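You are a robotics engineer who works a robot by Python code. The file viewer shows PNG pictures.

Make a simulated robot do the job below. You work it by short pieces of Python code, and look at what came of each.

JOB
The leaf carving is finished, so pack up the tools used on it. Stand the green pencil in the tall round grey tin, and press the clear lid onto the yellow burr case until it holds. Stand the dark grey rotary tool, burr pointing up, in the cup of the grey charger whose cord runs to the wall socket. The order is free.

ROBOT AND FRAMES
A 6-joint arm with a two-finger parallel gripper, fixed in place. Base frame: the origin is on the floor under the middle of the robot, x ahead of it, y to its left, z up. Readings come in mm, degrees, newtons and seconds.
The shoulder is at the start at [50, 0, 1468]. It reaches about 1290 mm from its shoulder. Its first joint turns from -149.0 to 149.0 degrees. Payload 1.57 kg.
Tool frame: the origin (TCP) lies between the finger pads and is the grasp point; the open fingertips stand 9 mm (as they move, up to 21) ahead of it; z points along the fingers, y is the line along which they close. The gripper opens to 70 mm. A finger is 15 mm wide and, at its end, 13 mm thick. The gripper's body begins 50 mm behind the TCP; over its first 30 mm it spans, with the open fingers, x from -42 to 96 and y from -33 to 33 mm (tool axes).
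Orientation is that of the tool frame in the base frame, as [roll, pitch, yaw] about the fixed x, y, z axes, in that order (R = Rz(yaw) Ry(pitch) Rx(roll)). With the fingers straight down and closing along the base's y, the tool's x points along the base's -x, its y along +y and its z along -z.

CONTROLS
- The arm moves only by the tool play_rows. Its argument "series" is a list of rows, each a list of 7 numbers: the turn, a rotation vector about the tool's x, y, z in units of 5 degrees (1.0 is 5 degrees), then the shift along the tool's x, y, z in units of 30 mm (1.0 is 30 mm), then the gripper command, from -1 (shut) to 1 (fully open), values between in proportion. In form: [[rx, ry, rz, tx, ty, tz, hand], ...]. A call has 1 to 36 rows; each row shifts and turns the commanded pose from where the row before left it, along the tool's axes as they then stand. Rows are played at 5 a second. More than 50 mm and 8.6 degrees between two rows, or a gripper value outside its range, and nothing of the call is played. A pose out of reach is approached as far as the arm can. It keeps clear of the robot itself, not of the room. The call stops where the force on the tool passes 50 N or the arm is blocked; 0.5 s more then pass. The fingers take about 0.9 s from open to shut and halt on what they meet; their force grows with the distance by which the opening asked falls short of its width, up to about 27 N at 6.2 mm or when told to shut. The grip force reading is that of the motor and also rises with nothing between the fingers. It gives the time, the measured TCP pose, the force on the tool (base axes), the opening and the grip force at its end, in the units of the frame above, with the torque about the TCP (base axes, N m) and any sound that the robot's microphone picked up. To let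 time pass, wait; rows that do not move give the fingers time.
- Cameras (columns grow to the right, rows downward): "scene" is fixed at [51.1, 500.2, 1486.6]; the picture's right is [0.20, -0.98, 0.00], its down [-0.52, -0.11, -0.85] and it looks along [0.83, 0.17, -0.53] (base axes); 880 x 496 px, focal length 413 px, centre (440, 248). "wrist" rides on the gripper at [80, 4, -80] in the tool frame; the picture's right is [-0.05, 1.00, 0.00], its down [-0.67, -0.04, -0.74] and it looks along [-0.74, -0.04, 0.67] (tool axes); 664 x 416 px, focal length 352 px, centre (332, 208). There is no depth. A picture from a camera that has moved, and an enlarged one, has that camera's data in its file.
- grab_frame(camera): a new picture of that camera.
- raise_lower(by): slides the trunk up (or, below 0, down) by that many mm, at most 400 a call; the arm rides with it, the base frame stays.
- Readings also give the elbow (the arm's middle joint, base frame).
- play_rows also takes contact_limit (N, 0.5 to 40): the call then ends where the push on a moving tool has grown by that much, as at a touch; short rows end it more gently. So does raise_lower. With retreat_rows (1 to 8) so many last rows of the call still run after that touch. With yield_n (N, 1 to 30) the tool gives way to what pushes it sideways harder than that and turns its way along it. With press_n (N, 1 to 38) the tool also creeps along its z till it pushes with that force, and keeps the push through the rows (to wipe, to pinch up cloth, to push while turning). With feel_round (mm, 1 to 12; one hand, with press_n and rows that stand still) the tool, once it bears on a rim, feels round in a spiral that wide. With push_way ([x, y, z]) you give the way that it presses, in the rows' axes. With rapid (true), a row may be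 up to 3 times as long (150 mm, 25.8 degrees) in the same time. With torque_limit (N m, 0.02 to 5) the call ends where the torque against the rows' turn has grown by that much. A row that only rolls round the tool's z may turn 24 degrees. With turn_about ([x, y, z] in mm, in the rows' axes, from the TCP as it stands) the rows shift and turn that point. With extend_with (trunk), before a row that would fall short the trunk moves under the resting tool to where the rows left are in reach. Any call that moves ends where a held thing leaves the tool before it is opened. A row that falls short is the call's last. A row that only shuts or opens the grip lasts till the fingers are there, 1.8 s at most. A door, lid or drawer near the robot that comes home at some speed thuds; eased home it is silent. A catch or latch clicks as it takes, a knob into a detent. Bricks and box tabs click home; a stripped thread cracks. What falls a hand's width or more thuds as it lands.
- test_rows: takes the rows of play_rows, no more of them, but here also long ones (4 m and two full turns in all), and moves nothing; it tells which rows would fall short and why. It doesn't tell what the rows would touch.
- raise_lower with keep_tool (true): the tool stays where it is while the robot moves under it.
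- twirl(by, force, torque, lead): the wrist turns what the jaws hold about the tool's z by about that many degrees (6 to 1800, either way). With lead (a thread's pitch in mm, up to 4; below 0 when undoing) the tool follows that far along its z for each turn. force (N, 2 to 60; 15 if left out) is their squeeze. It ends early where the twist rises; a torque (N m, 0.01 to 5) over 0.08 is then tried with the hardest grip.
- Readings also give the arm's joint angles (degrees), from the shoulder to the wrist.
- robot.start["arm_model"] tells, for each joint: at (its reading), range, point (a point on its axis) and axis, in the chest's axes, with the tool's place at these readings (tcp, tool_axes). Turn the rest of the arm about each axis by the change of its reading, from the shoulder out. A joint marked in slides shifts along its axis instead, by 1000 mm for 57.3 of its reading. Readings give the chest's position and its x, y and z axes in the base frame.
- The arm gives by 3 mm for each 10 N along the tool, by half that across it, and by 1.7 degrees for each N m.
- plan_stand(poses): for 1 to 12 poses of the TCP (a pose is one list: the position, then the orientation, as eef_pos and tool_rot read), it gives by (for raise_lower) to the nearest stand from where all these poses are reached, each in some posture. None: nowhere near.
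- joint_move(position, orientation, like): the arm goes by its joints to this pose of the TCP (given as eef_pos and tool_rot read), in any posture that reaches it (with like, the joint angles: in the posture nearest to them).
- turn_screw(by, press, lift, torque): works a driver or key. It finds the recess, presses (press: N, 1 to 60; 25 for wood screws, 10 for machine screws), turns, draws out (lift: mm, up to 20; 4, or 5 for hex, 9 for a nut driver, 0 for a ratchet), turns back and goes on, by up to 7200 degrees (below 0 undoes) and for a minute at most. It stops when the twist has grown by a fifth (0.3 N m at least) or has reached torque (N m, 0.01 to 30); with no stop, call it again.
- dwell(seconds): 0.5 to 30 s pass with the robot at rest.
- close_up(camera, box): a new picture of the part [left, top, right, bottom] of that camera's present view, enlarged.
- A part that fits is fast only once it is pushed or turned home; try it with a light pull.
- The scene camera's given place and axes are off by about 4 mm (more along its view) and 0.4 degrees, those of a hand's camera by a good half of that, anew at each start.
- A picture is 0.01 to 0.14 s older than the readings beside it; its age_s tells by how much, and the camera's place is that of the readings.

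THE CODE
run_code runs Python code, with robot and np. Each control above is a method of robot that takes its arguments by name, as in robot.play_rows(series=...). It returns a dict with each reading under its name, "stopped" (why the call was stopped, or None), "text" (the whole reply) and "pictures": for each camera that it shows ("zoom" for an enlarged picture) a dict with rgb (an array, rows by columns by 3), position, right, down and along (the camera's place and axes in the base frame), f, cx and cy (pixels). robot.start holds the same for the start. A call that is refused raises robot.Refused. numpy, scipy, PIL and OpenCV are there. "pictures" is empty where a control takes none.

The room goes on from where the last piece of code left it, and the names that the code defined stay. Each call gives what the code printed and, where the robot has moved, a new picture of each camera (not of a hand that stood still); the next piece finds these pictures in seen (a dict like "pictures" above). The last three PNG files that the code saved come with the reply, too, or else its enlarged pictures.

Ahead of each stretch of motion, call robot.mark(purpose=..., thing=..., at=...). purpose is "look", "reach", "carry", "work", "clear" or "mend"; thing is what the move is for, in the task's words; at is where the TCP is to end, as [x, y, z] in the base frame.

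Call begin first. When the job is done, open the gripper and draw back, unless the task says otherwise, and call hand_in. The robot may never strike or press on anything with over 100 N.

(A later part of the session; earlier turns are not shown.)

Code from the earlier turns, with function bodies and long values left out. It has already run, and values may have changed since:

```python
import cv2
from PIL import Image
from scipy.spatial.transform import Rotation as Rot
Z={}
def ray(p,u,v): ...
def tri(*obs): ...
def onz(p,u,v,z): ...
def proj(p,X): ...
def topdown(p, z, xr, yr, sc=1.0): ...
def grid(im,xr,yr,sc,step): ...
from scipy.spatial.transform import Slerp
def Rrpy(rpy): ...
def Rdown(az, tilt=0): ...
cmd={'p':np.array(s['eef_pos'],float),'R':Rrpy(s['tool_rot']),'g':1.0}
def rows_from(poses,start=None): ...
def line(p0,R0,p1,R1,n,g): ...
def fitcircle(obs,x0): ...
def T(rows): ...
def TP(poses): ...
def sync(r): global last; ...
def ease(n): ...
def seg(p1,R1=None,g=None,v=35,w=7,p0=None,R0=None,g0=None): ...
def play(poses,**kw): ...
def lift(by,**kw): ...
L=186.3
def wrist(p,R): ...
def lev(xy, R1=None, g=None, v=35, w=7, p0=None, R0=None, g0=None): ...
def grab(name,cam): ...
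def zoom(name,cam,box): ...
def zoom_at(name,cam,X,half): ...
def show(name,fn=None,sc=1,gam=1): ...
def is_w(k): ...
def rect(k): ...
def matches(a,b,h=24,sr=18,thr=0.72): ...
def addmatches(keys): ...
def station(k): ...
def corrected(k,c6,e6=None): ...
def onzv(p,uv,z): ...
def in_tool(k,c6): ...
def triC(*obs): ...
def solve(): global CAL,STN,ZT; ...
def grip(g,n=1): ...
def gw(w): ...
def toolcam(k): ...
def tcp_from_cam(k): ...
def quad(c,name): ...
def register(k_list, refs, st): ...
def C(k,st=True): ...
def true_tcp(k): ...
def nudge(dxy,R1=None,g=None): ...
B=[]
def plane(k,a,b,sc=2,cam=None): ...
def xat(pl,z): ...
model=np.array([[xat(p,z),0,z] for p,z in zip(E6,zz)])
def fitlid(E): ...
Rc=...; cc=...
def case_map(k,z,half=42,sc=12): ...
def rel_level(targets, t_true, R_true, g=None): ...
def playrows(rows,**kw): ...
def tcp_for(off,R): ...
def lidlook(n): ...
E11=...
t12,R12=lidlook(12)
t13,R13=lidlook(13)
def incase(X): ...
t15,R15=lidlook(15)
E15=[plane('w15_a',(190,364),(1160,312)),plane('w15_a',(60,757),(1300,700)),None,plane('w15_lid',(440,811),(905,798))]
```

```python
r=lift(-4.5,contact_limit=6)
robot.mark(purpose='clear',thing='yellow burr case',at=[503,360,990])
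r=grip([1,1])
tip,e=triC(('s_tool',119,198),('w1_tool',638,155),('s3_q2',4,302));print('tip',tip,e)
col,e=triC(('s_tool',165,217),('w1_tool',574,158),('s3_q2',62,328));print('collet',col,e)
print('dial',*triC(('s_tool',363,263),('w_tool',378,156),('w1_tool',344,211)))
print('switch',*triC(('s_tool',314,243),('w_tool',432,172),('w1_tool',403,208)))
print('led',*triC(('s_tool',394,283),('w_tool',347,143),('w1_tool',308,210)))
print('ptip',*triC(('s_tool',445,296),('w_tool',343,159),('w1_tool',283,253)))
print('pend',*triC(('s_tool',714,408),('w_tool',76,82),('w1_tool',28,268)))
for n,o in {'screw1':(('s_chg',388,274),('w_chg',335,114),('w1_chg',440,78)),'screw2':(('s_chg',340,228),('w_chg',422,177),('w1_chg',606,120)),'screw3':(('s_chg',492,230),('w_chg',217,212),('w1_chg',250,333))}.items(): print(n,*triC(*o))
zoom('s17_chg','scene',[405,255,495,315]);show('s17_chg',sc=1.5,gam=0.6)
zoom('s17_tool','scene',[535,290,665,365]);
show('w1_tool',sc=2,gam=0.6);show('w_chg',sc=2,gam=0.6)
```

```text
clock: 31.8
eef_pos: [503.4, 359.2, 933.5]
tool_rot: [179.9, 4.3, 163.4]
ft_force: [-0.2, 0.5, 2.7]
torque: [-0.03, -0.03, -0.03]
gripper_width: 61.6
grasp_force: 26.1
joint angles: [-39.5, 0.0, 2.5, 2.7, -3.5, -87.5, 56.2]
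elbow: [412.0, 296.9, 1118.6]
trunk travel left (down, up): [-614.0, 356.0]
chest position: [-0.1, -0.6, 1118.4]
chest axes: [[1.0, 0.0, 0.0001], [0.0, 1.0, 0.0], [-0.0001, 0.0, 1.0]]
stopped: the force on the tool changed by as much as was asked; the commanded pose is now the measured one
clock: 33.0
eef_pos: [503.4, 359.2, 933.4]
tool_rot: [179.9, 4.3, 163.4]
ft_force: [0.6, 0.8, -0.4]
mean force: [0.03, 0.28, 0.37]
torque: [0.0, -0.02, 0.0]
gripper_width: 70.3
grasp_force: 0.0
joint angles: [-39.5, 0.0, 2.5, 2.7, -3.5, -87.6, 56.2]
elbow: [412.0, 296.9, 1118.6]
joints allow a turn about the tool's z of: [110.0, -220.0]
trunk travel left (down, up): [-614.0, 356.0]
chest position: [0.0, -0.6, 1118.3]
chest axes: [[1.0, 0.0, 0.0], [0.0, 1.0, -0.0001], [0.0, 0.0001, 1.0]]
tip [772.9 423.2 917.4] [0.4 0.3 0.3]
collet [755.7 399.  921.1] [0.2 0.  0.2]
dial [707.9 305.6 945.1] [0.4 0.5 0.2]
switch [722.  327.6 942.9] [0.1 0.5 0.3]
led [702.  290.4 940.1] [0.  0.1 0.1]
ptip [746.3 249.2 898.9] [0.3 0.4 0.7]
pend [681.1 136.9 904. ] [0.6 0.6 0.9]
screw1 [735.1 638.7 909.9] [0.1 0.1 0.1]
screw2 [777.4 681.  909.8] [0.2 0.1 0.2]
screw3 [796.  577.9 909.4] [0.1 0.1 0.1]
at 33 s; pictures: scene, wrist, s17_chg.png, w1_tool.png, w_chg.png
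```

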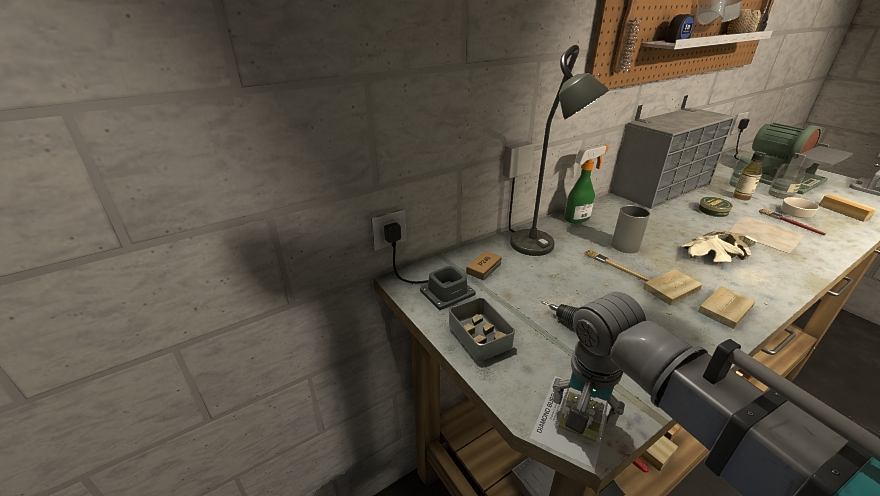

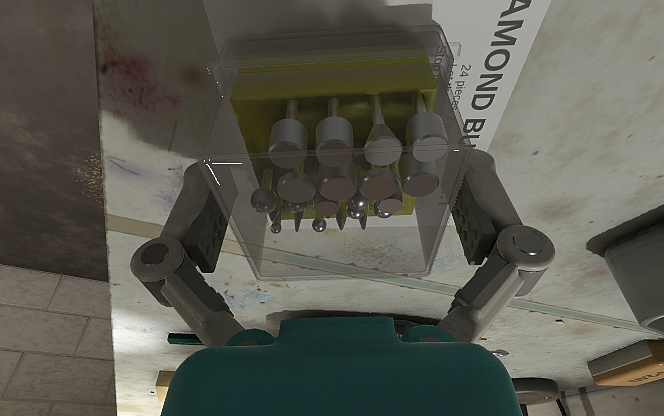

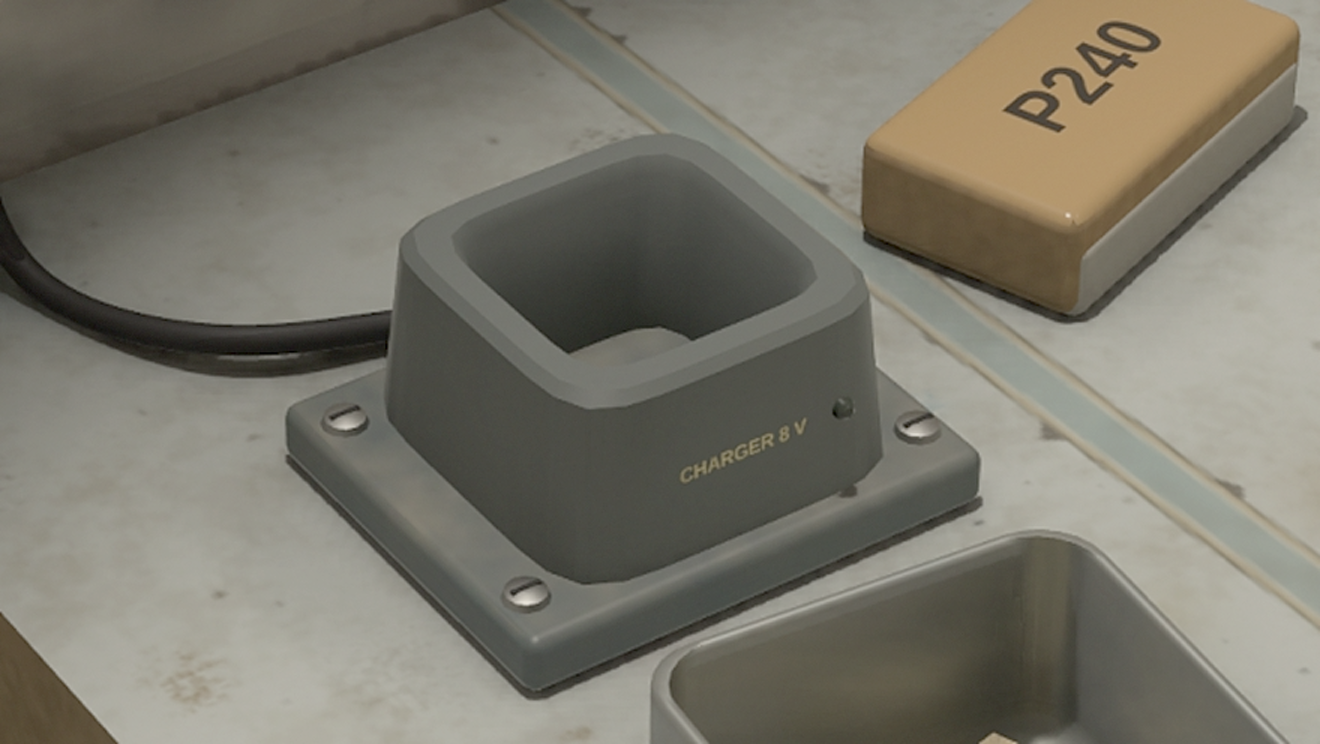

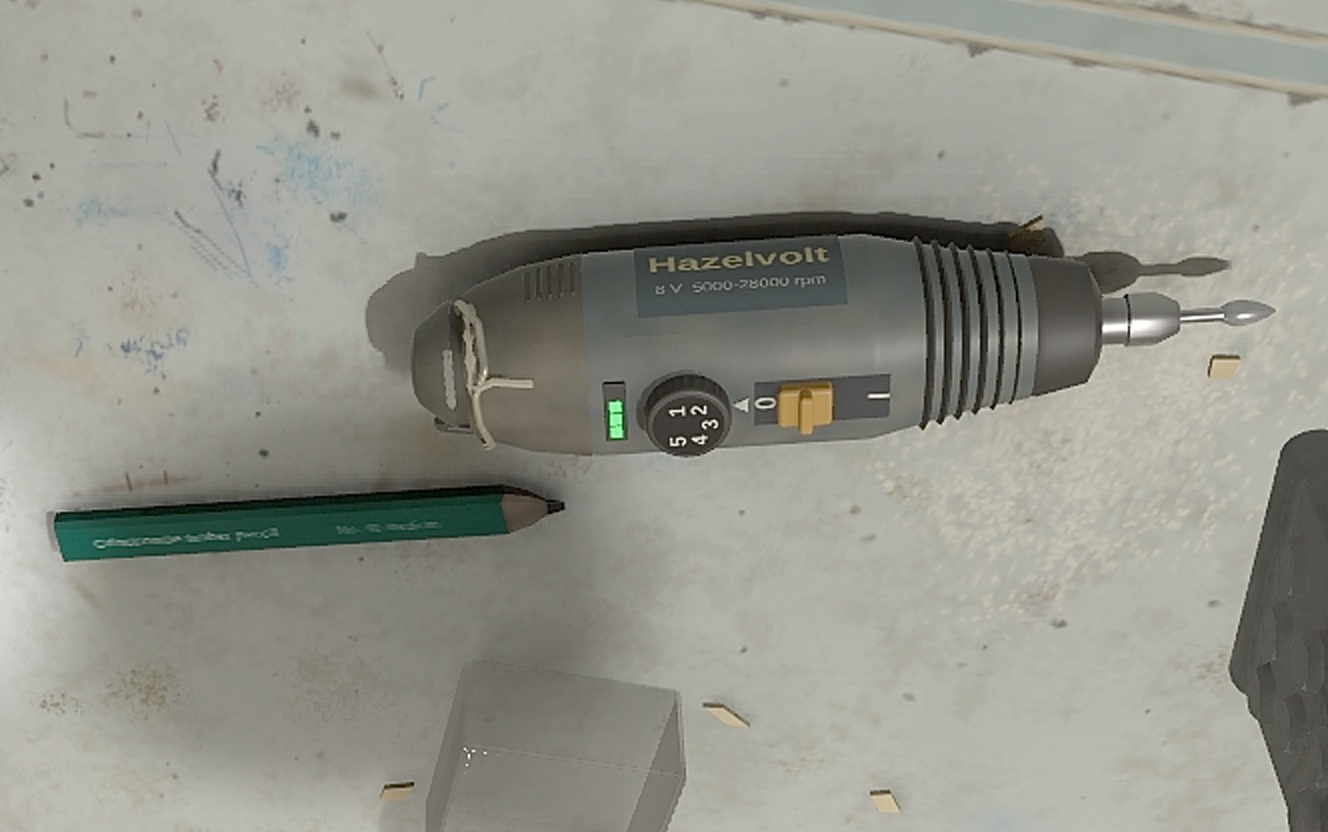

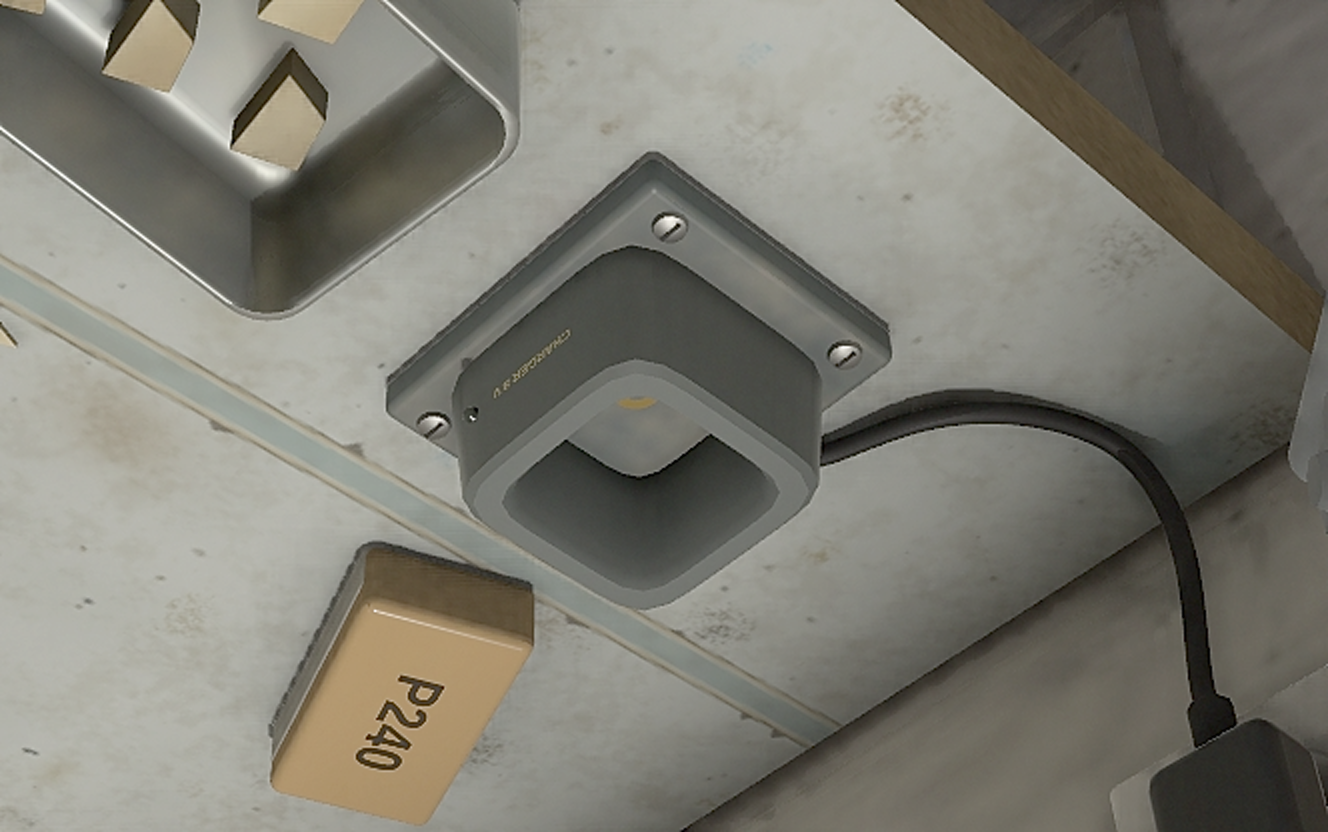

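```python
def frame_map(k,c,az,z,hx,hy,sc,gam=0.6,step=10):
    # columns along az, rows: up = left of az
    a=np.radians(az);ex=np.array([np.cos(a),np.sin(a),0]);ey=np.array([-np.sin(a),np.cos(a),0])
    U,V=np.meshgrid(np.arange(-hx,hx,1/sc),np.arange(hy,-hy,-1/sc))
    Wd=np.array([c[0],c[1],z])+U[...,None]*ex+V[...,None]*ey
    uv=proj(C(k),Wd).astype(np.float32);im=cv2.remap(Z[k]['rgb'],uv[...,0]-.5,uv[...,1]-.5,cv2.INTER_CUBIC)
    im=(255*(im/255.)**gam).astype(np.uint8)
    for x in range(-(hx//step)*step,hx,step):
        for y in range(-(hy//step)*step,hy,step):
            cv2.circle(im,(int((x+hx)*sc),int((hy-y)*sc)),2 if x==0 or y==0 else 1,(255,0,0),-1)
    return im
chg=np.array([786.7,629.45])
print(triC(('s17_chg',600/1.5,408/1.5),('w_chg',637/2,359/2)))
print(triC(('s17_chg',648/1.5,327/1.5),('w_chg',640/2,478/2)))
rowsI=[np.hstack([frame_map(k,chg,45,z,44,44,5) for k in ('s17_chg','w_chg','w1_chg')]) for z in (946,950)]
Image.fromarray(np.vstack(rowsI)).save('a.png')
Image.fromarray(np.vstack([frame_map(k,[715,326],60,919,125,36,5) for k in ('s_tool','w1_tool','w_tool')])).save('b.png')
show('s17_tool',sc=1.5,gam=0.6)
```

```text
(array([748.2, 629.1, 941.6]), array([1., 1.]))
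(array([813.5, 630.4, 912.9]), array([1., 1.]))
at 33 s; pictures: a.png, b.png, s17_tool.png
```

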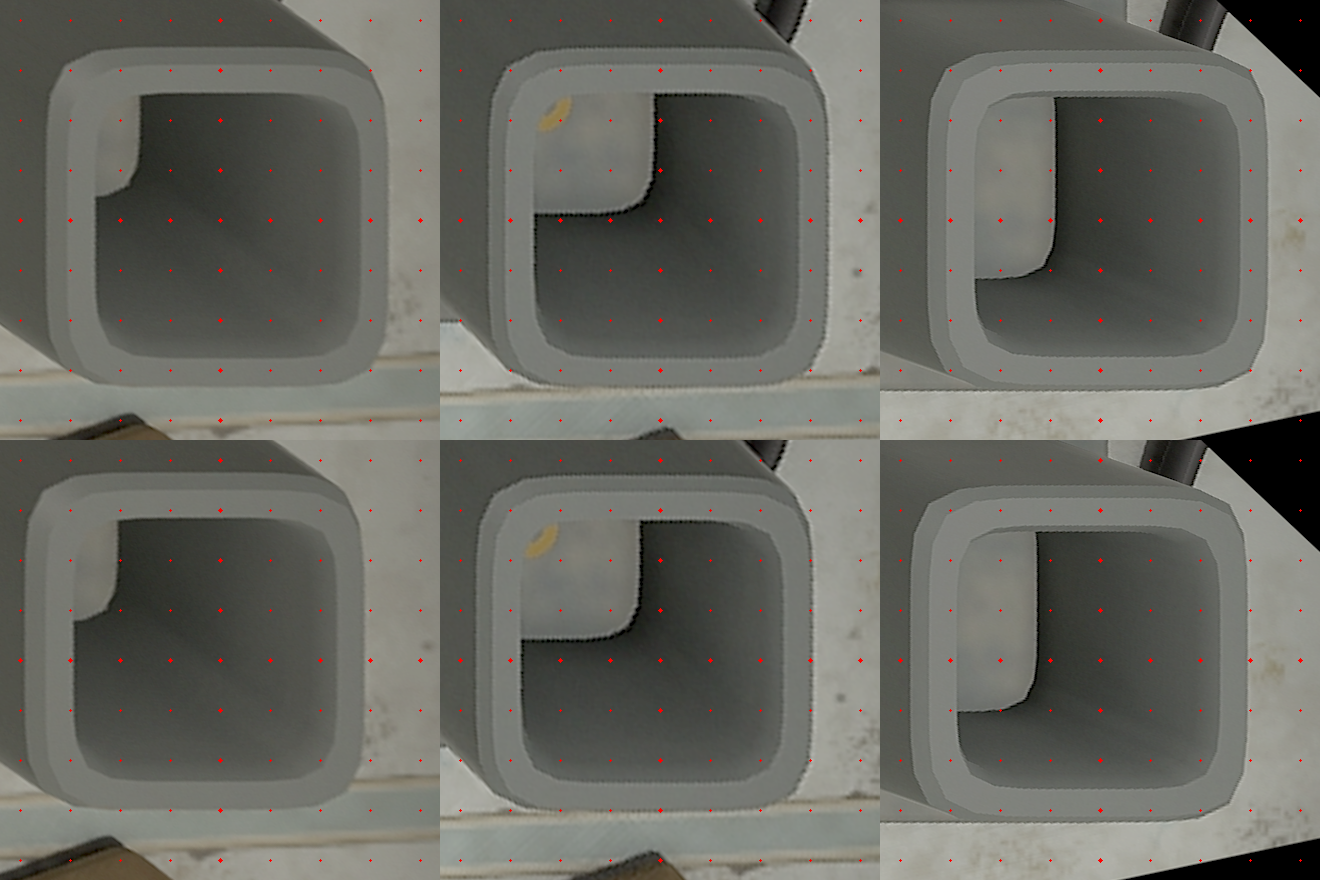

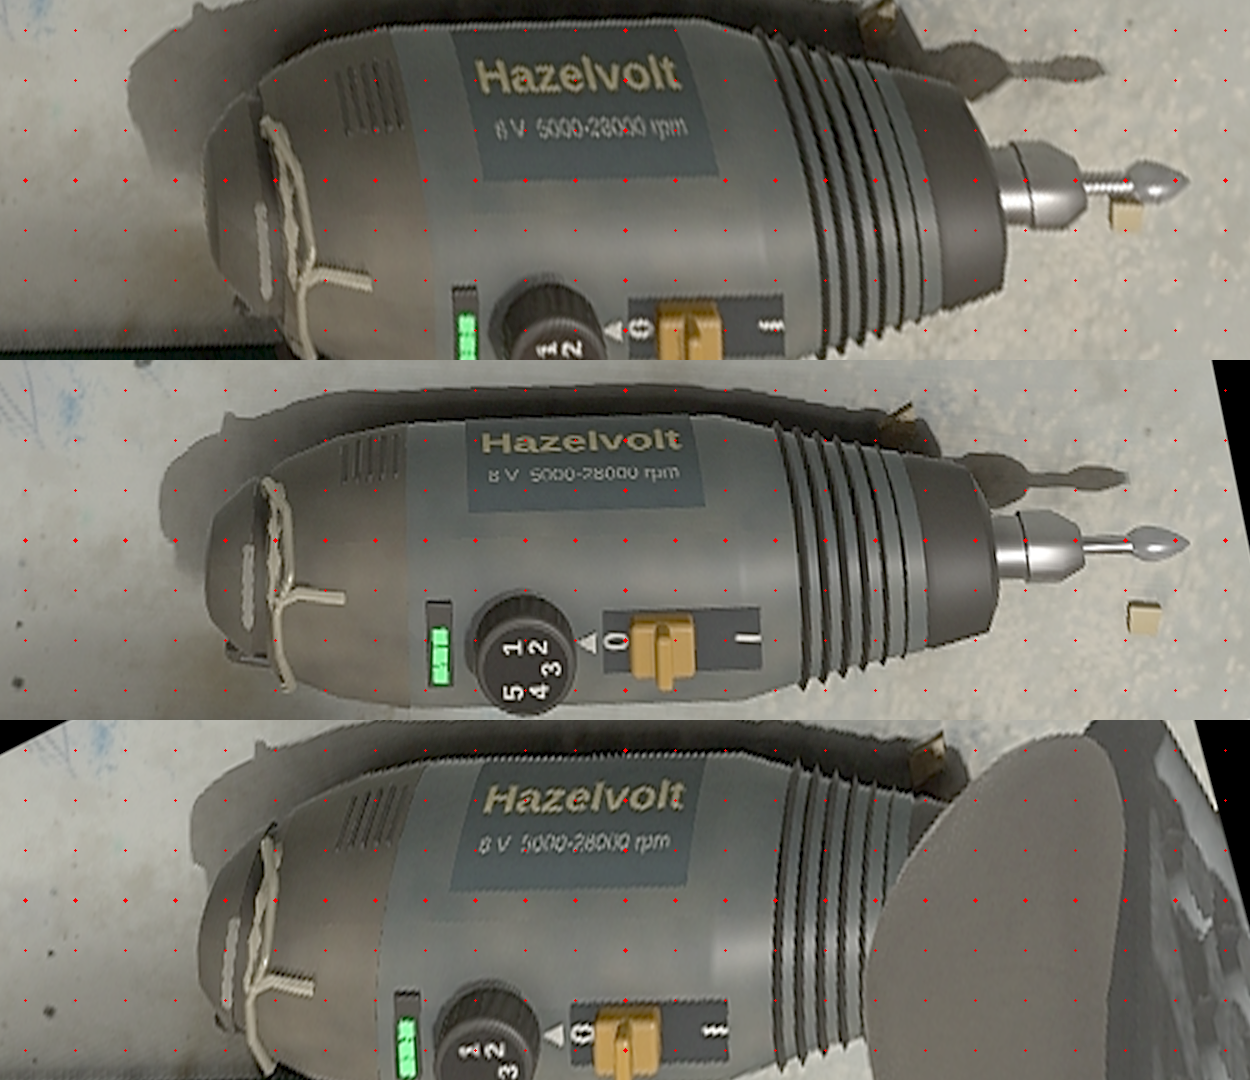

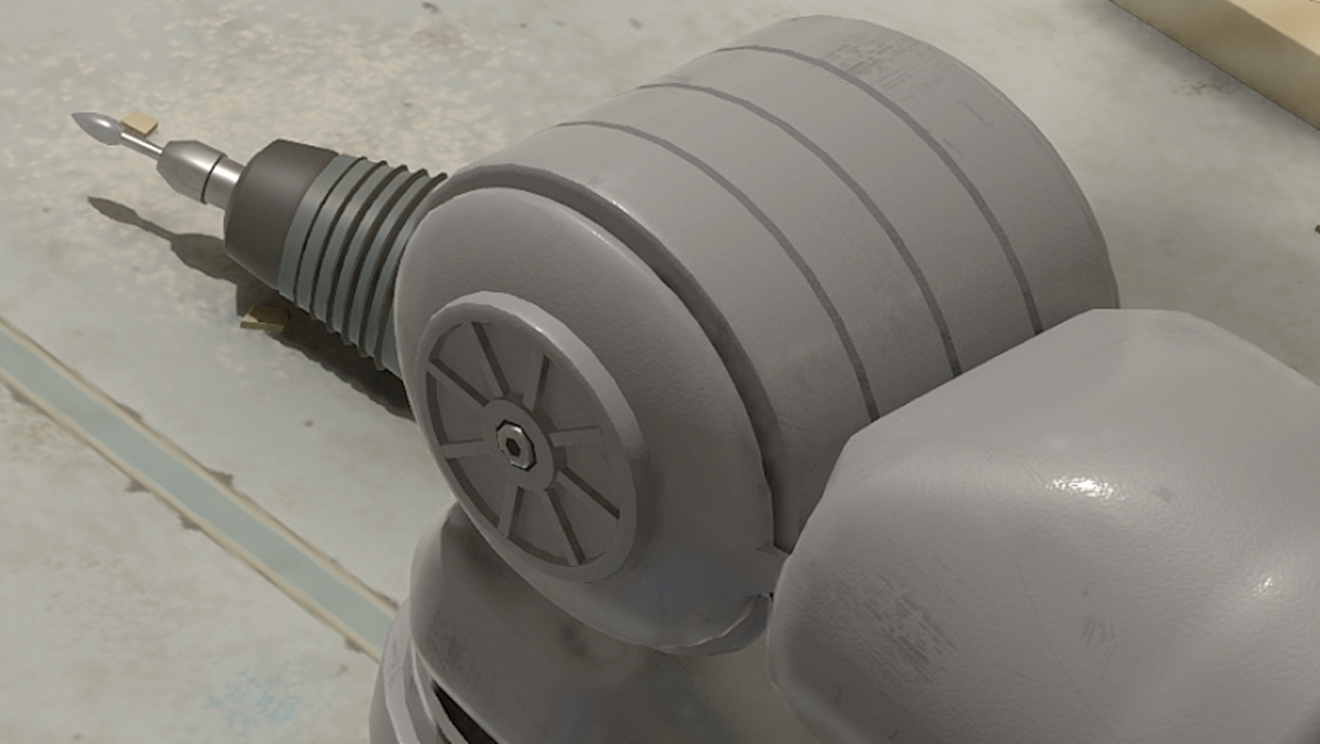

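```python
r=lift(52)
robot.mark(purpose='reach',thing='dark grey rotary tool',at=[717,323.5,922])
Rp=Rdown(61.3,-20)
print(Rp.apply([0,0,1])*100)
ps=lev([717.0,323.5],Rp,v=35,w=8);print(len(ps),TP(ps))
```

```text
clock: 34.2
eef_pos: [504.0, 360.9, 984.4]
tool_rot: [179.9, 4.3, 163.4]
ft_force: [0.5, -0.9, -0.2]
torque: [-0.01, 0.0, -0.01]
gripper_width: 70.3
grasp_force: 0.0
joint angles: [-39.5, 0.0, 2.5, 2.7, -3.5, -87.6, 56.2]
elbow: [413.5, 298.3, 1172.7]
trunk travel left (down, up): [-666.0, 304.0]
chest position: [-0.9, 0.8, 1171.3]
chest axes: [[1.0, 0.0, -0.0001], [0.0, 1.0, -0.0001], [0.0001, 0.0001, 1.0]]
[-16.4 -30.  -94. ]
15 every row is in reach
at 34 s; pictures: scene, wrist
```

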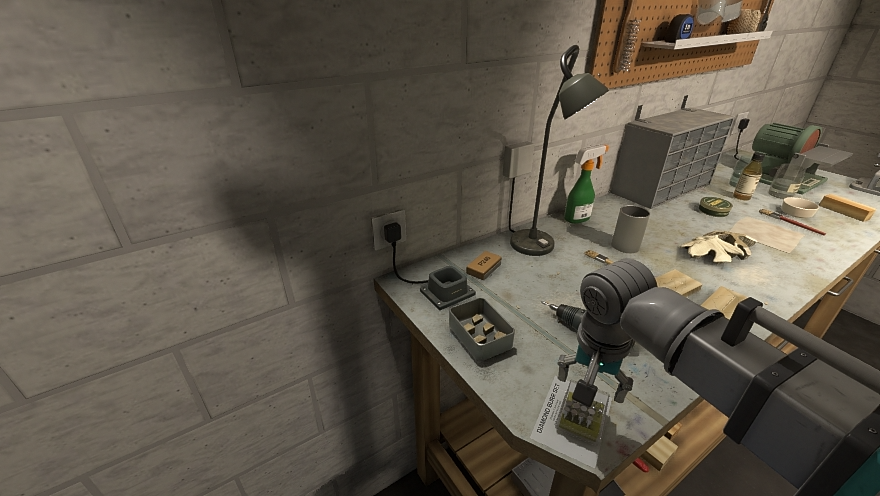

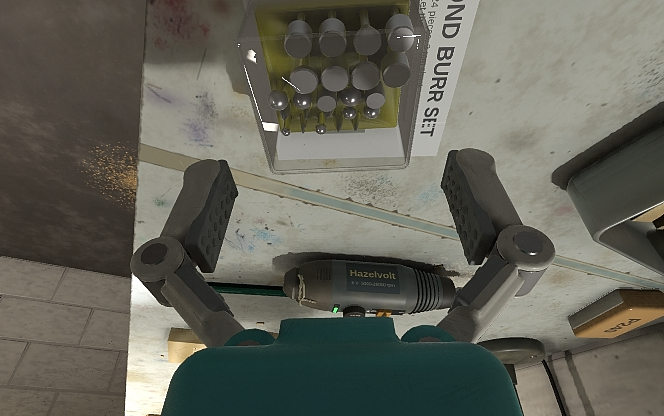

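```python
grab('w18','wrist');zoom('w18_tool','wrist',[170,220,490,420]);grab('s18','scene')
r=play(ps)
grab('w19','wrist');grab('s19','scene');zoom('w19_a','wrist',[170,0,500,207]);show('w19_a',sc=2,gam=0.7)
zoom('s19_case','scene',[530,375,646,450]);show('s19_case',gam=0.7)
zoom('s19_tool','scene',[510,230,710,370]);show('s19_tool',gam=0.7)
```

```text
Traceback (most recent call last):
  File "code40", line 1, in <module>
    grab('w18','wrist');zoom('w18_tool','wrist',[170,220,490,420]);grab('s18','scene')
                        ~~~~^^^^^^^^^^^^^^^^^^^^^^^^^^^^^^^^^^^^^^
  File "code10", line 17, in zoom
    p=_zoom(name,cam,[int(round(b)) for b in box]);p['tcp']=(cmd['p'].copy(),cmd['R']);return p
  File "code2", line 6, in zoom
    r=robot.close_up(camera=cam,box=box)
Refused: 420 is not a number from 0 to 416
at 34 s; pictures: none, as the robot has not moved
```

```python
zoom('w18_tool','wrist',[170,216,490,416]);grab('s18','scene')
r=play(ps)
grab('w19','wrist');grab('s19','scene');zoom('w19_a','wrist',[170,0,500,207]);show('w19_a',sc=2,gam=0.7)
zoom('s19_case','scene',[530,375,646,450]);show('s19_case',gam=0.7)
zoom('s19_tool','scene',[510,230,710,370]);show('s19_tool',gam=0.7)
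```

```text
clock: 37.6
eef_pos: [716.6, 322.2, 996.1]
tool_rot: [-179.8, 19.8, 61.4]
ft_force: [-0.3, -0.6, 0.2]
torque: [0.02, 0.02, 0.01]
gripper_width: 70.3
grasp_force: 0.1
joint angles: [-28.4, 0.0, 8.9, 9.1, -11.0, -106.7, 145.5]
elbow: [657.8, 330.3, 1170.0]
joints allow a turn about the tool's z of: [20.0, -310.0]
trunk travel left (down, up): [-666.0, 304.0]
chest position: [-1.0, 0.6, 1170.8]
chest axes: [[1.0, 0.0, 0.0], [0.0, 1.0, 0.0], [0.0, 0.0, 1.0]]
at 38 s; pictures: scene, wrist, w19_a.png, s19_case.png, s19_tool.png
```

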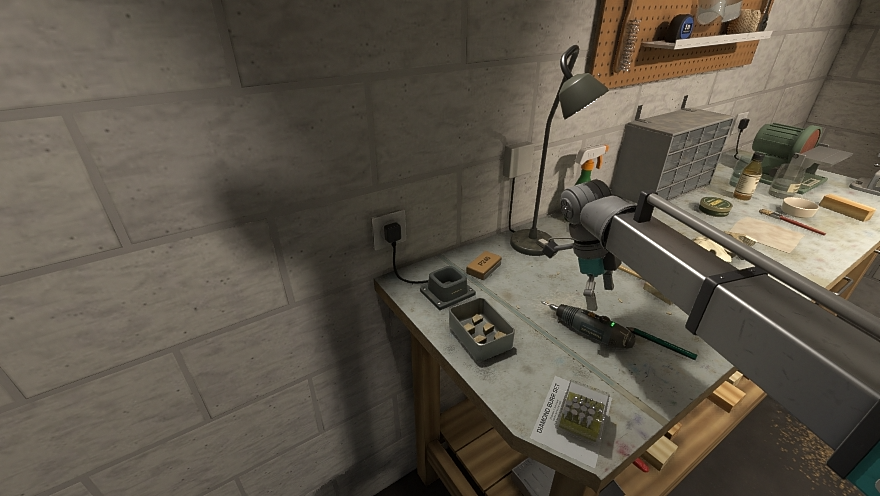

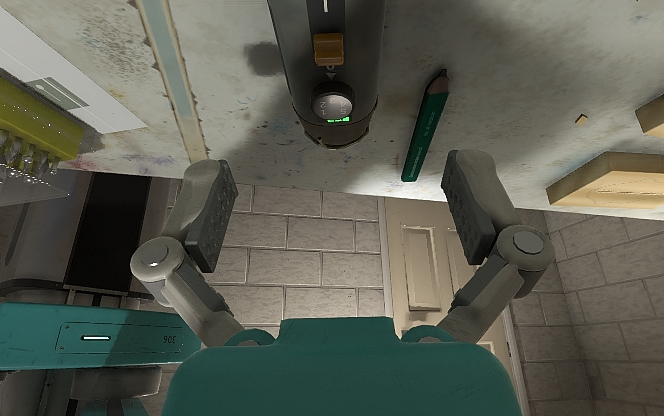

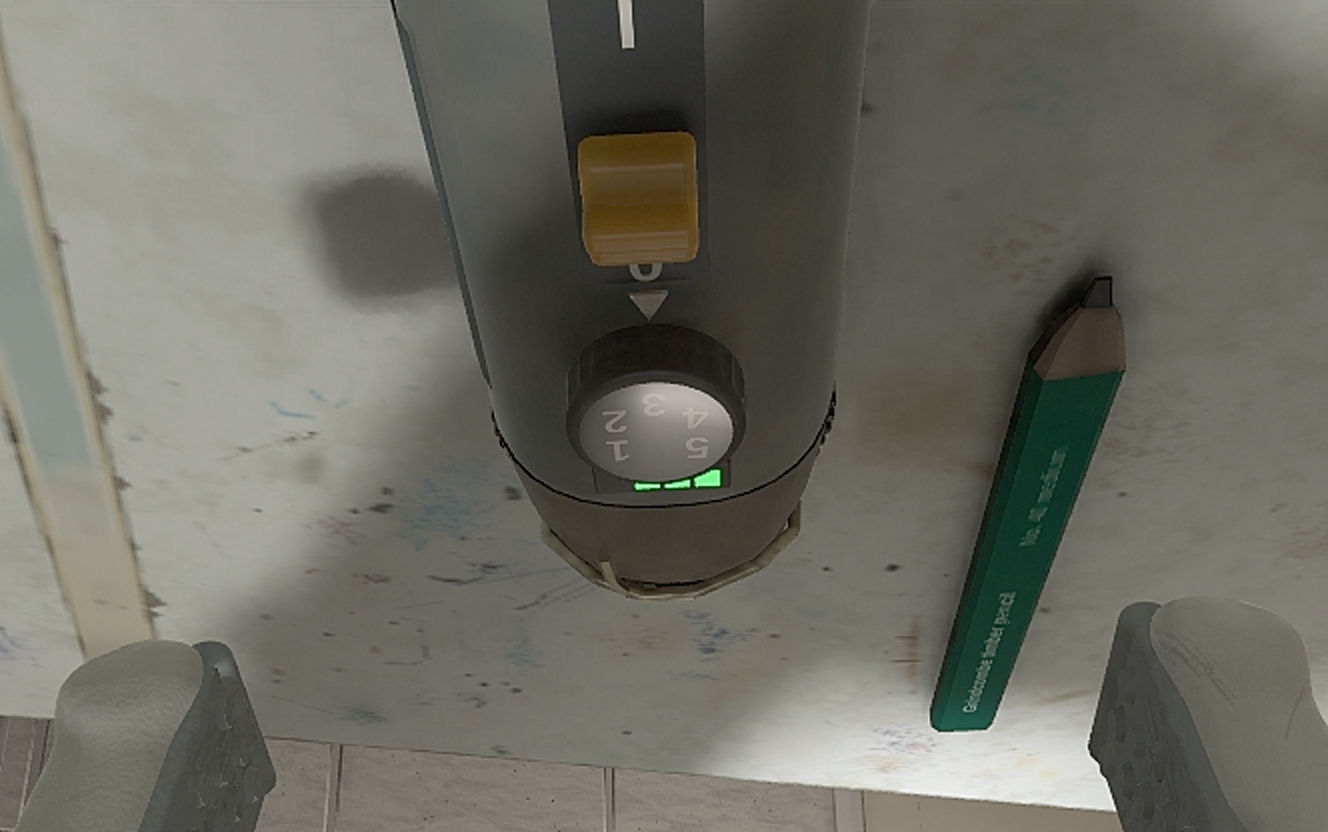

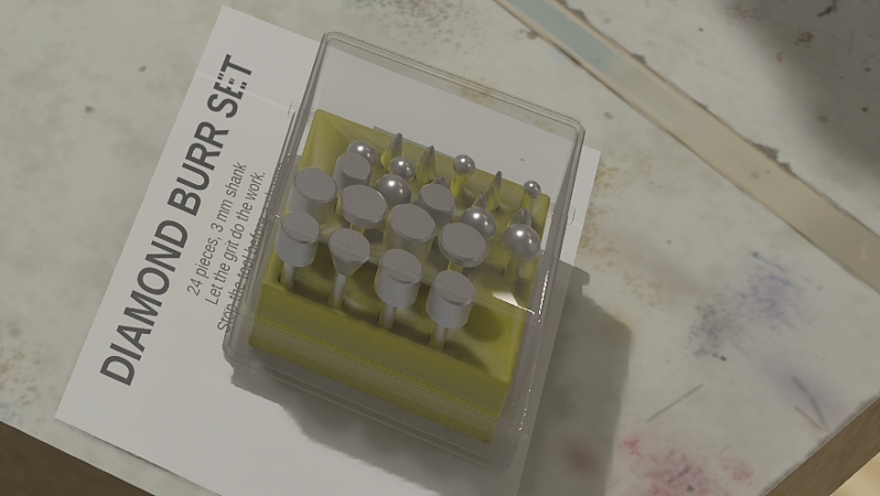

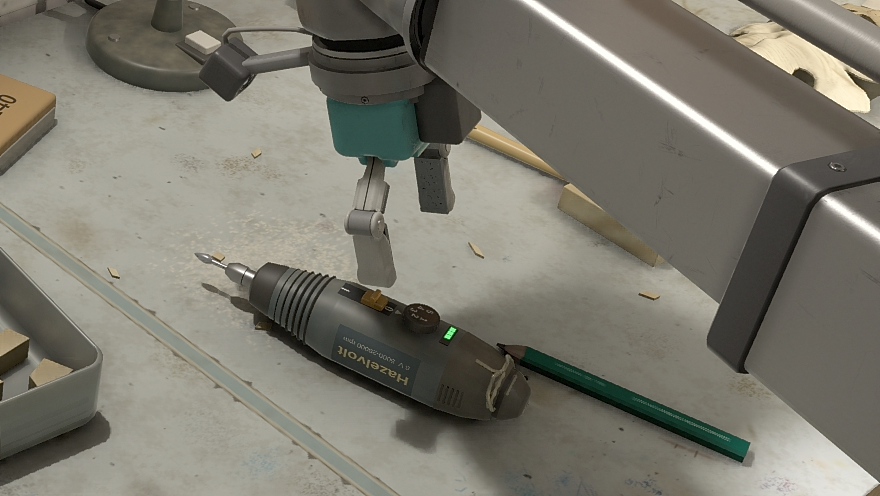

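```python
register(['w19','w19_a'],['s_case','s_tool','s3_q1','s3_q3','w1_tool','w_tool','w2'],'w19')
t19,R19=true_tcp('w19');print(t19,R19.as_euler('xyz',degrees=True))
dial,e=triC(('s_tool',363,263),('w_tool',378,156),('w1_tool',344,211),('w19_a',657/2,431/2));print('dial',dial,e)
Imark,e=triC(('s_tool',281,236),('w_tool',467,178),('w1_tool',439,198.5),('w19_a',626/2,10/2));print('I',Imark,e)
a=np.array([np.cos(np.radians(61.3)),np.sin(np.radians(61.3)),0]);b=np.array([-a[1],a[0],0]);o=np.array([717,323.5,0])
def ab(X): X=np.array(X)-o;return np.array([X@a,X@b,X[2]])
print('dial',ab(dial),'I',ab(Imark),'tip',ab(tip),'col',ab(col),'tcp',ab(t19))
# silhouette tangent planes -> support distances from (b=0,z=918)
for k,p1,p2,sc in (('w19_a',(390,0),(488,385),2),('w19_a',(870,0),(835,385),2),('w1_tool',(600,252),(850,235),2),('w1_tool',(590,455),(860,438),2),('s19_tool',(335,362),(412,400),1),('s19_tool',(345,280),(470,337),1)):
    oo,n=plane(k,p1,p2,sc,C(k))
    with np.printoptions(precision=2): print(k,np.array([n@a,n@b,n[2]]),'dist',(oo-(o+[0,0,918]-12*a))@n)
# boom: lower near edge of the mid collar
az=np.radians(28.4);u=np.array([np.cos(az),np.sin(az),0]);v=np.array([-u[1],u[0],0])
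for name,k,uv in (('collar low','s19_tool',(712,365)),('collar top near','s19_tool',(785,168)),('inner low','s19_tool',(600,207)),('inner topnear','s19_tool',(650,88)),('mid low','s19_tool',(820,440)),('collar top far','s19',(768,270))):
    oo,d=ray(C(k),*uv);oo=oo-[49,0,1171]
    print(name,[(w,round(float((oo+d*(w-oo@v)/(d@v))[2]),0),round(float((oo+d*(w-oo@v)/(d@v))@u),0)) for w in (-55,-45,35,45,55,65)])
```

```text
w19 [ 2.04  0.11 -1.37  0.07  0.07  0.05] 269 0.11134230878165377
[719.6 323.3 994.2] [-179.8   19.9   61.4]
dial [707.9 305.5 945.3] [0.3 0.7 0.1 0.5]
I [728.8 342.9 939.7] [0.1 0.4 0.3 0.6]
dial [-20.2  -0.6 945.3] I [ 22.7  -1.1 939.7] tip [114.3  -1.1 917.4] col [ 84.8   2.3 921.1] tcp [  1.1  -2.4 994.2]
w19_a [-0.01  0.97  0.23] dist 21.395744441717184
w19_a [-0.01  0.99 -0.14] dist -22.683016606656707
w1_tool [ 0.   -0.83  0.56] dist -22.20344433717004
w1_tool [ 0.   -0.78  0.63] dist 23.461477245691274
s19_tool [ 0.02  0.67 -0.74] dist 22.945653761055013
s19_tool [ 0.01  0.63 -0.78] dist -21.991988577385772
collar low [(-55, -127.0, 572.0), (-45, -118.0, 565.0), (35, -46.0, 511.0), (45, -38.0, 505.0), (55, -29.0, 498.0), (65, -20.0, 491.0)]
collar top near [(-55, -25.0, 576.0), (-45, -18.0, 569.0), (35, 36.0, 515.0), (45, 43.0, 508.0), (55, 50.0, 501.0), (65, 57.0, 494.0)]
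inner low [(-55, -98.0, 650.0), (-45, -90.0, 641.0), (35, -23.0, 575.0), (45, -15.0, 566.0), (55, -7.0, 558.0), (65, 2.0, 550.0)]
inner topnear [(-55, -31.0, 645.0), (-45, -24.0, 637.0), (35, 32.0, 571.0), (45, 39.0, 563.0), (55, 46.0, 555.0), (65, 53.0, 547.0)]
mid low [(-55, -119.0, 520.0), (-45, -111.0, 514.0), (35, -41.0, 469.0), (45, -32.0, 463.0), (55, -23.0, 457.0), (65, -14.0, 452.0)]
collar top far [(-55, 31.0, 511.0), (-45, 36.0, 505.0), (35, 82.0, 461.0), (45, 88.0, 456.0), (55, 94.0, 450.0), (65, 99.0, 445.0)]
at 38 s; pictures: none, as the robot has not moved
```

```python
r=lift(-71.5)
grab('w20','wrist');show('w20',sc=1.5,gam=0.7)
if r['stopped'] is None and np.linalg.norm(r['ft_force'])<3:
    r=grip([gw(55),gw(46),gw(40),gw(30),-1])
grab('w21','wrist');zoom('s21_tool','scene',[510,250,710,380]);show('s21_tool',gam=0.7)
```

```text
clock: 39.0
eef_pos: [715.9, 322.3, 924.7]
tool_rot: [-179.9, 20.1, 61.5]
ft_force: [-0.4, -0.1, 0.3]
torque: [0.0, -0.02, -0.02]
gripper_width: 70.3
grasp_force: 0.0
joint angles: [-28.5, 0.0, 8.9, 9.1, -11.1, -106.8, 145.4]
elbow: [657.7, 330.4, 1097.6]
trunk travel left (down, up): [-595.0, 375.0]
chest position: [-0.2, 0.4, 1099.5]
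chest axes: [[1.0, 0.0, -0.0001], [0.0, 1.0, -0.0001], [0.0001, 0.0001, 1.0]]
clock: 41.1
eef_pos: [715.5, 322.5, 924.9]
tool_rot: [-179.8, 20.1, 61.5]
ft_force: [-1.0, 0.4, 2.4]
mean force: [-0.34, 0.15, 1.17]
torque: [0.02, 0.05, 0.03]
gripper_width: 42.7
grasp_force: 25.7
joint angles: [-28.5, 0.0, 8.9, 9.1, -11.1, -106.8, 145.4]
elbow: [657.6, 331.4, 1100.8]
joints allow a turn about the tool's z of: [20.0, -310.0]
trunk travel left (down, up): [-595.0, 375.0]
chest position: [-0.4, 0.3, 1099.5]
chest axes: [[1.0, 0.0, 0.0001], [0.0, 1.0, 0.0001], [-0.0001, -0.0001, 1.0]]
at 41 s; pictures: scene, wrist, w20.png, s21_tool.png
```

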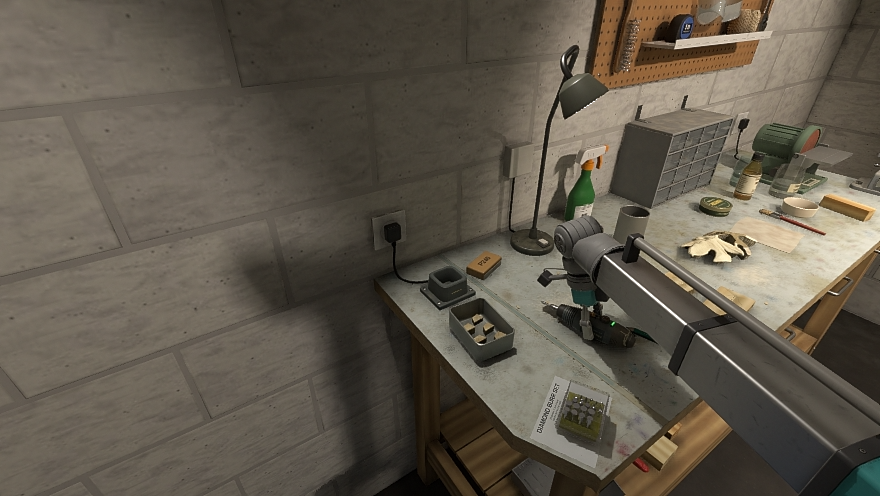

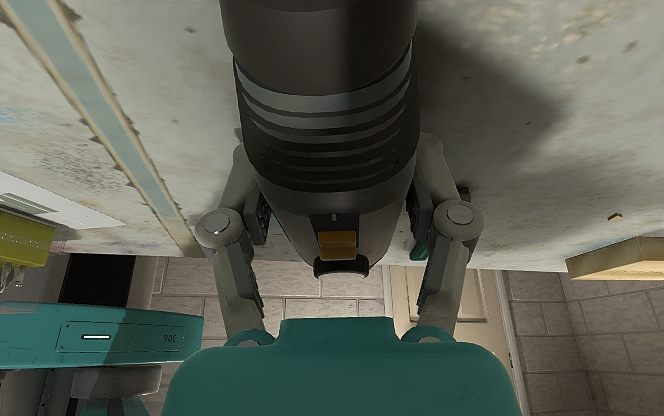

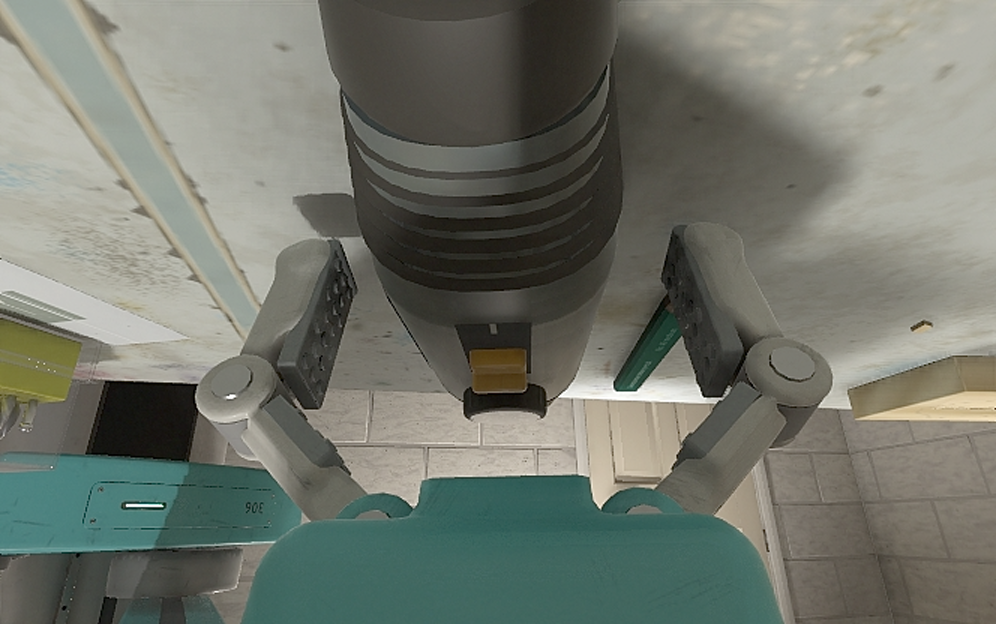

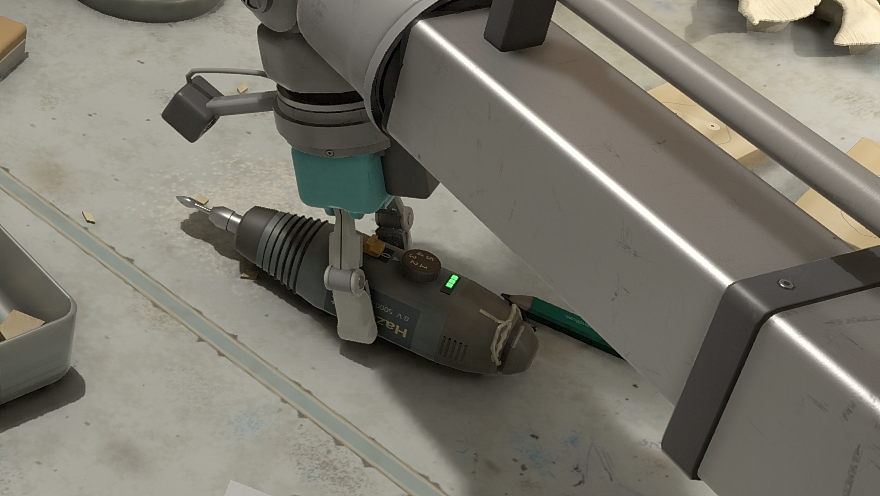

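```python
robot.mark(purpose='carry',thing='dark grey rotary tool',at=[783.5,626.2,994])
t21=t19+[0,0,-71.5];R21=R19
rear_t=R21.inv().apply(o+a*(-83)+b*(-2.4)+[0,0,918.5]-t21);ax_t=R21.inv().apply(a)
print(rear_t,ax_t*100)
r=lift(80)
grab('w22','wrist')
def azel(R):
    y=R.apply([0,1,0]);az=np.degrees(np.arctan2(y[1],y[0]))+90
    return az,(Rdown(az).inv()*R).as_rotvec(degrees=True)[1]
Rf=Rdown(45,70);print('axis at end',Rf.apply(ax_t)*100)
pf=np.r_[chg,909]-Rf.apply(rear_t);print('final tcp',pf)
def swing(xy,R1,n,g,lead=1.0):
    p0,R0=cmd['p'],cmd['R'];w0=wrist(p0,R0);w1=wrist([xy[0],xy[1],0],R1);w1[2]=w0[2]
    sl=Slerp([0,1],Rot.concatenate([R0,R1]));out=[];g0=cmd['g']
    for t in np.linspace(0,1,n+1)[1:]:
        s_=t*t*(3-2*t);R=sl(s_);out.append((w0+(w1-w0)*s_**lead+R.apply([0,0,L]),R,g0+(g-g0)*s_))
    return out
ps=swing(pf[:2],Rf,22,-1)
for p,R,g in ps[::2]: print(p,p+R.apply(rear_t))
rows=np.array(rows_from(ps));print(np.linalg.norm(rows[:,:3],axis=1).max()*5,np.linalg.norm(rows[:,3:6],axis=1).max()*30)
print(TP(ps))
```

```text
[-77.7  -0.   32.5] [ 94.   0. -34.]
clock: 42.6
eef_pos: [716.0, 323.1, 1006.0]
tool_rot: [-179.8, 20.1, 61.5]
ft_force: [-0.4, -0.9, -2.3]
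torque: [-0.01, -0.02, -0.02]
gripper_width: 42.7
grasp_force: 26.2
joint angles: [-28.5, 0.0, 8.9, 9.1, -11.1, -106.8, 145.4]
elbow: [661.5, 329.7, 1182.3]
trunk travel left (down, up): [-675.0, 295.0]
chest position: [0.7, -1.1, 1179.9]
chest axes: [[1.0, 0.0, -0.0004], [0.0, 1.0, -0.0002], [0.0004, 0.0002, 1.0]]
axis at end [  0.2   0.1 100. ]
final tcp [783.9 626.6 993.1]
[ 716.4  325.2 1005.4] [ 676.1  251.5 1000.8]
[ 719.5  341.  1001.5] [678.8 268.1 991. ]
[725.8 369.9 996.7] [684.9 299.3 975.7]
[735.  408.5 994.9] [695.3 342.7 960.5]
[746.4 452.8 999.5] [709.9 394.7 950.7]
[ 758.4  498.  1012.3] [727.4 450.5 950.2]
[ 769.2  539.8 1032.7] [745.5 504.5 960. ]
[ 777.1  574.5 1057.6] [761.7 552.  978. ]
[ 781.7  600.4 1082.8] [774.2 589.2 999.7]
[ 783.5  617.2 1103.6] [ 782.3  614.7 1019.4]
[ 783.9  625.5 1115.6] [ 786.2  627.8 1031.5]
6.207502867986444 24.399516326759894
every row is in reach
at 43 s; pictures: scene, wrist
```

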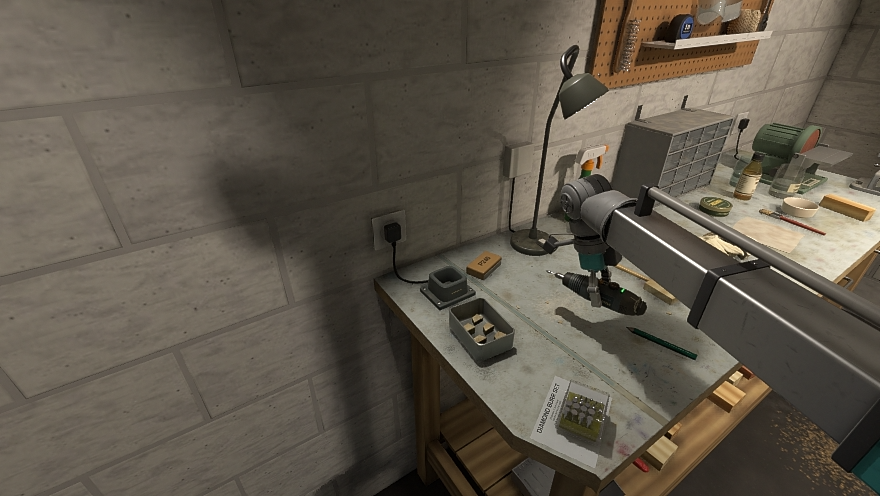

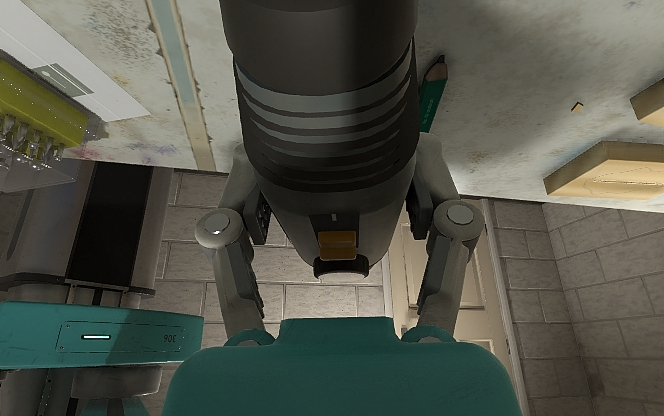

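```python
ps=swing(pf[:2],Rf,22,-1,lead=1.25);print(TP(ps))
r=play(ps)
grab('w23','wrist');grab('s23','scene');zoom('w23_a','wrist',[170,110,500,317]);show('w23_a',sc=2,gam=0.6)
zoom('s23_a','scene',[340,120,560,330]);show('s23_a',gam=0.6,sc=1.5)
```

```text
every row is in reach
clock: 47.6
eef_pos: [784.7, 626.2, 1116.1]
tool_rot: [179.7, -69.7, 45.3]
ft_force: [-0.3, -0.7, -3.2]
torque: [-0.01, -0.01, 0.04]
gripper_width: 42.7
grasp_force: 26.3
joint angles: [-39.5, 0.0, 8.8, 9.0, 14.6, -21.0, 164.3]
elbow: [583.9, 437.6, 1182.4]
joints allow a turn about the tool's z of: [10.0, -330.0]
trunk travel left (down, up): [-675.0, 295.0]
chest position: [0.6, -1.1, 1180.2]
chest axes: [[1.0, 0.0, -0.0004], [0.0, 1.0, -0.0002], [0.0004, 0.0002, 1.0]]
at 48 s; pictures: scene, wrist, w23_a.png, s23_a.png
```

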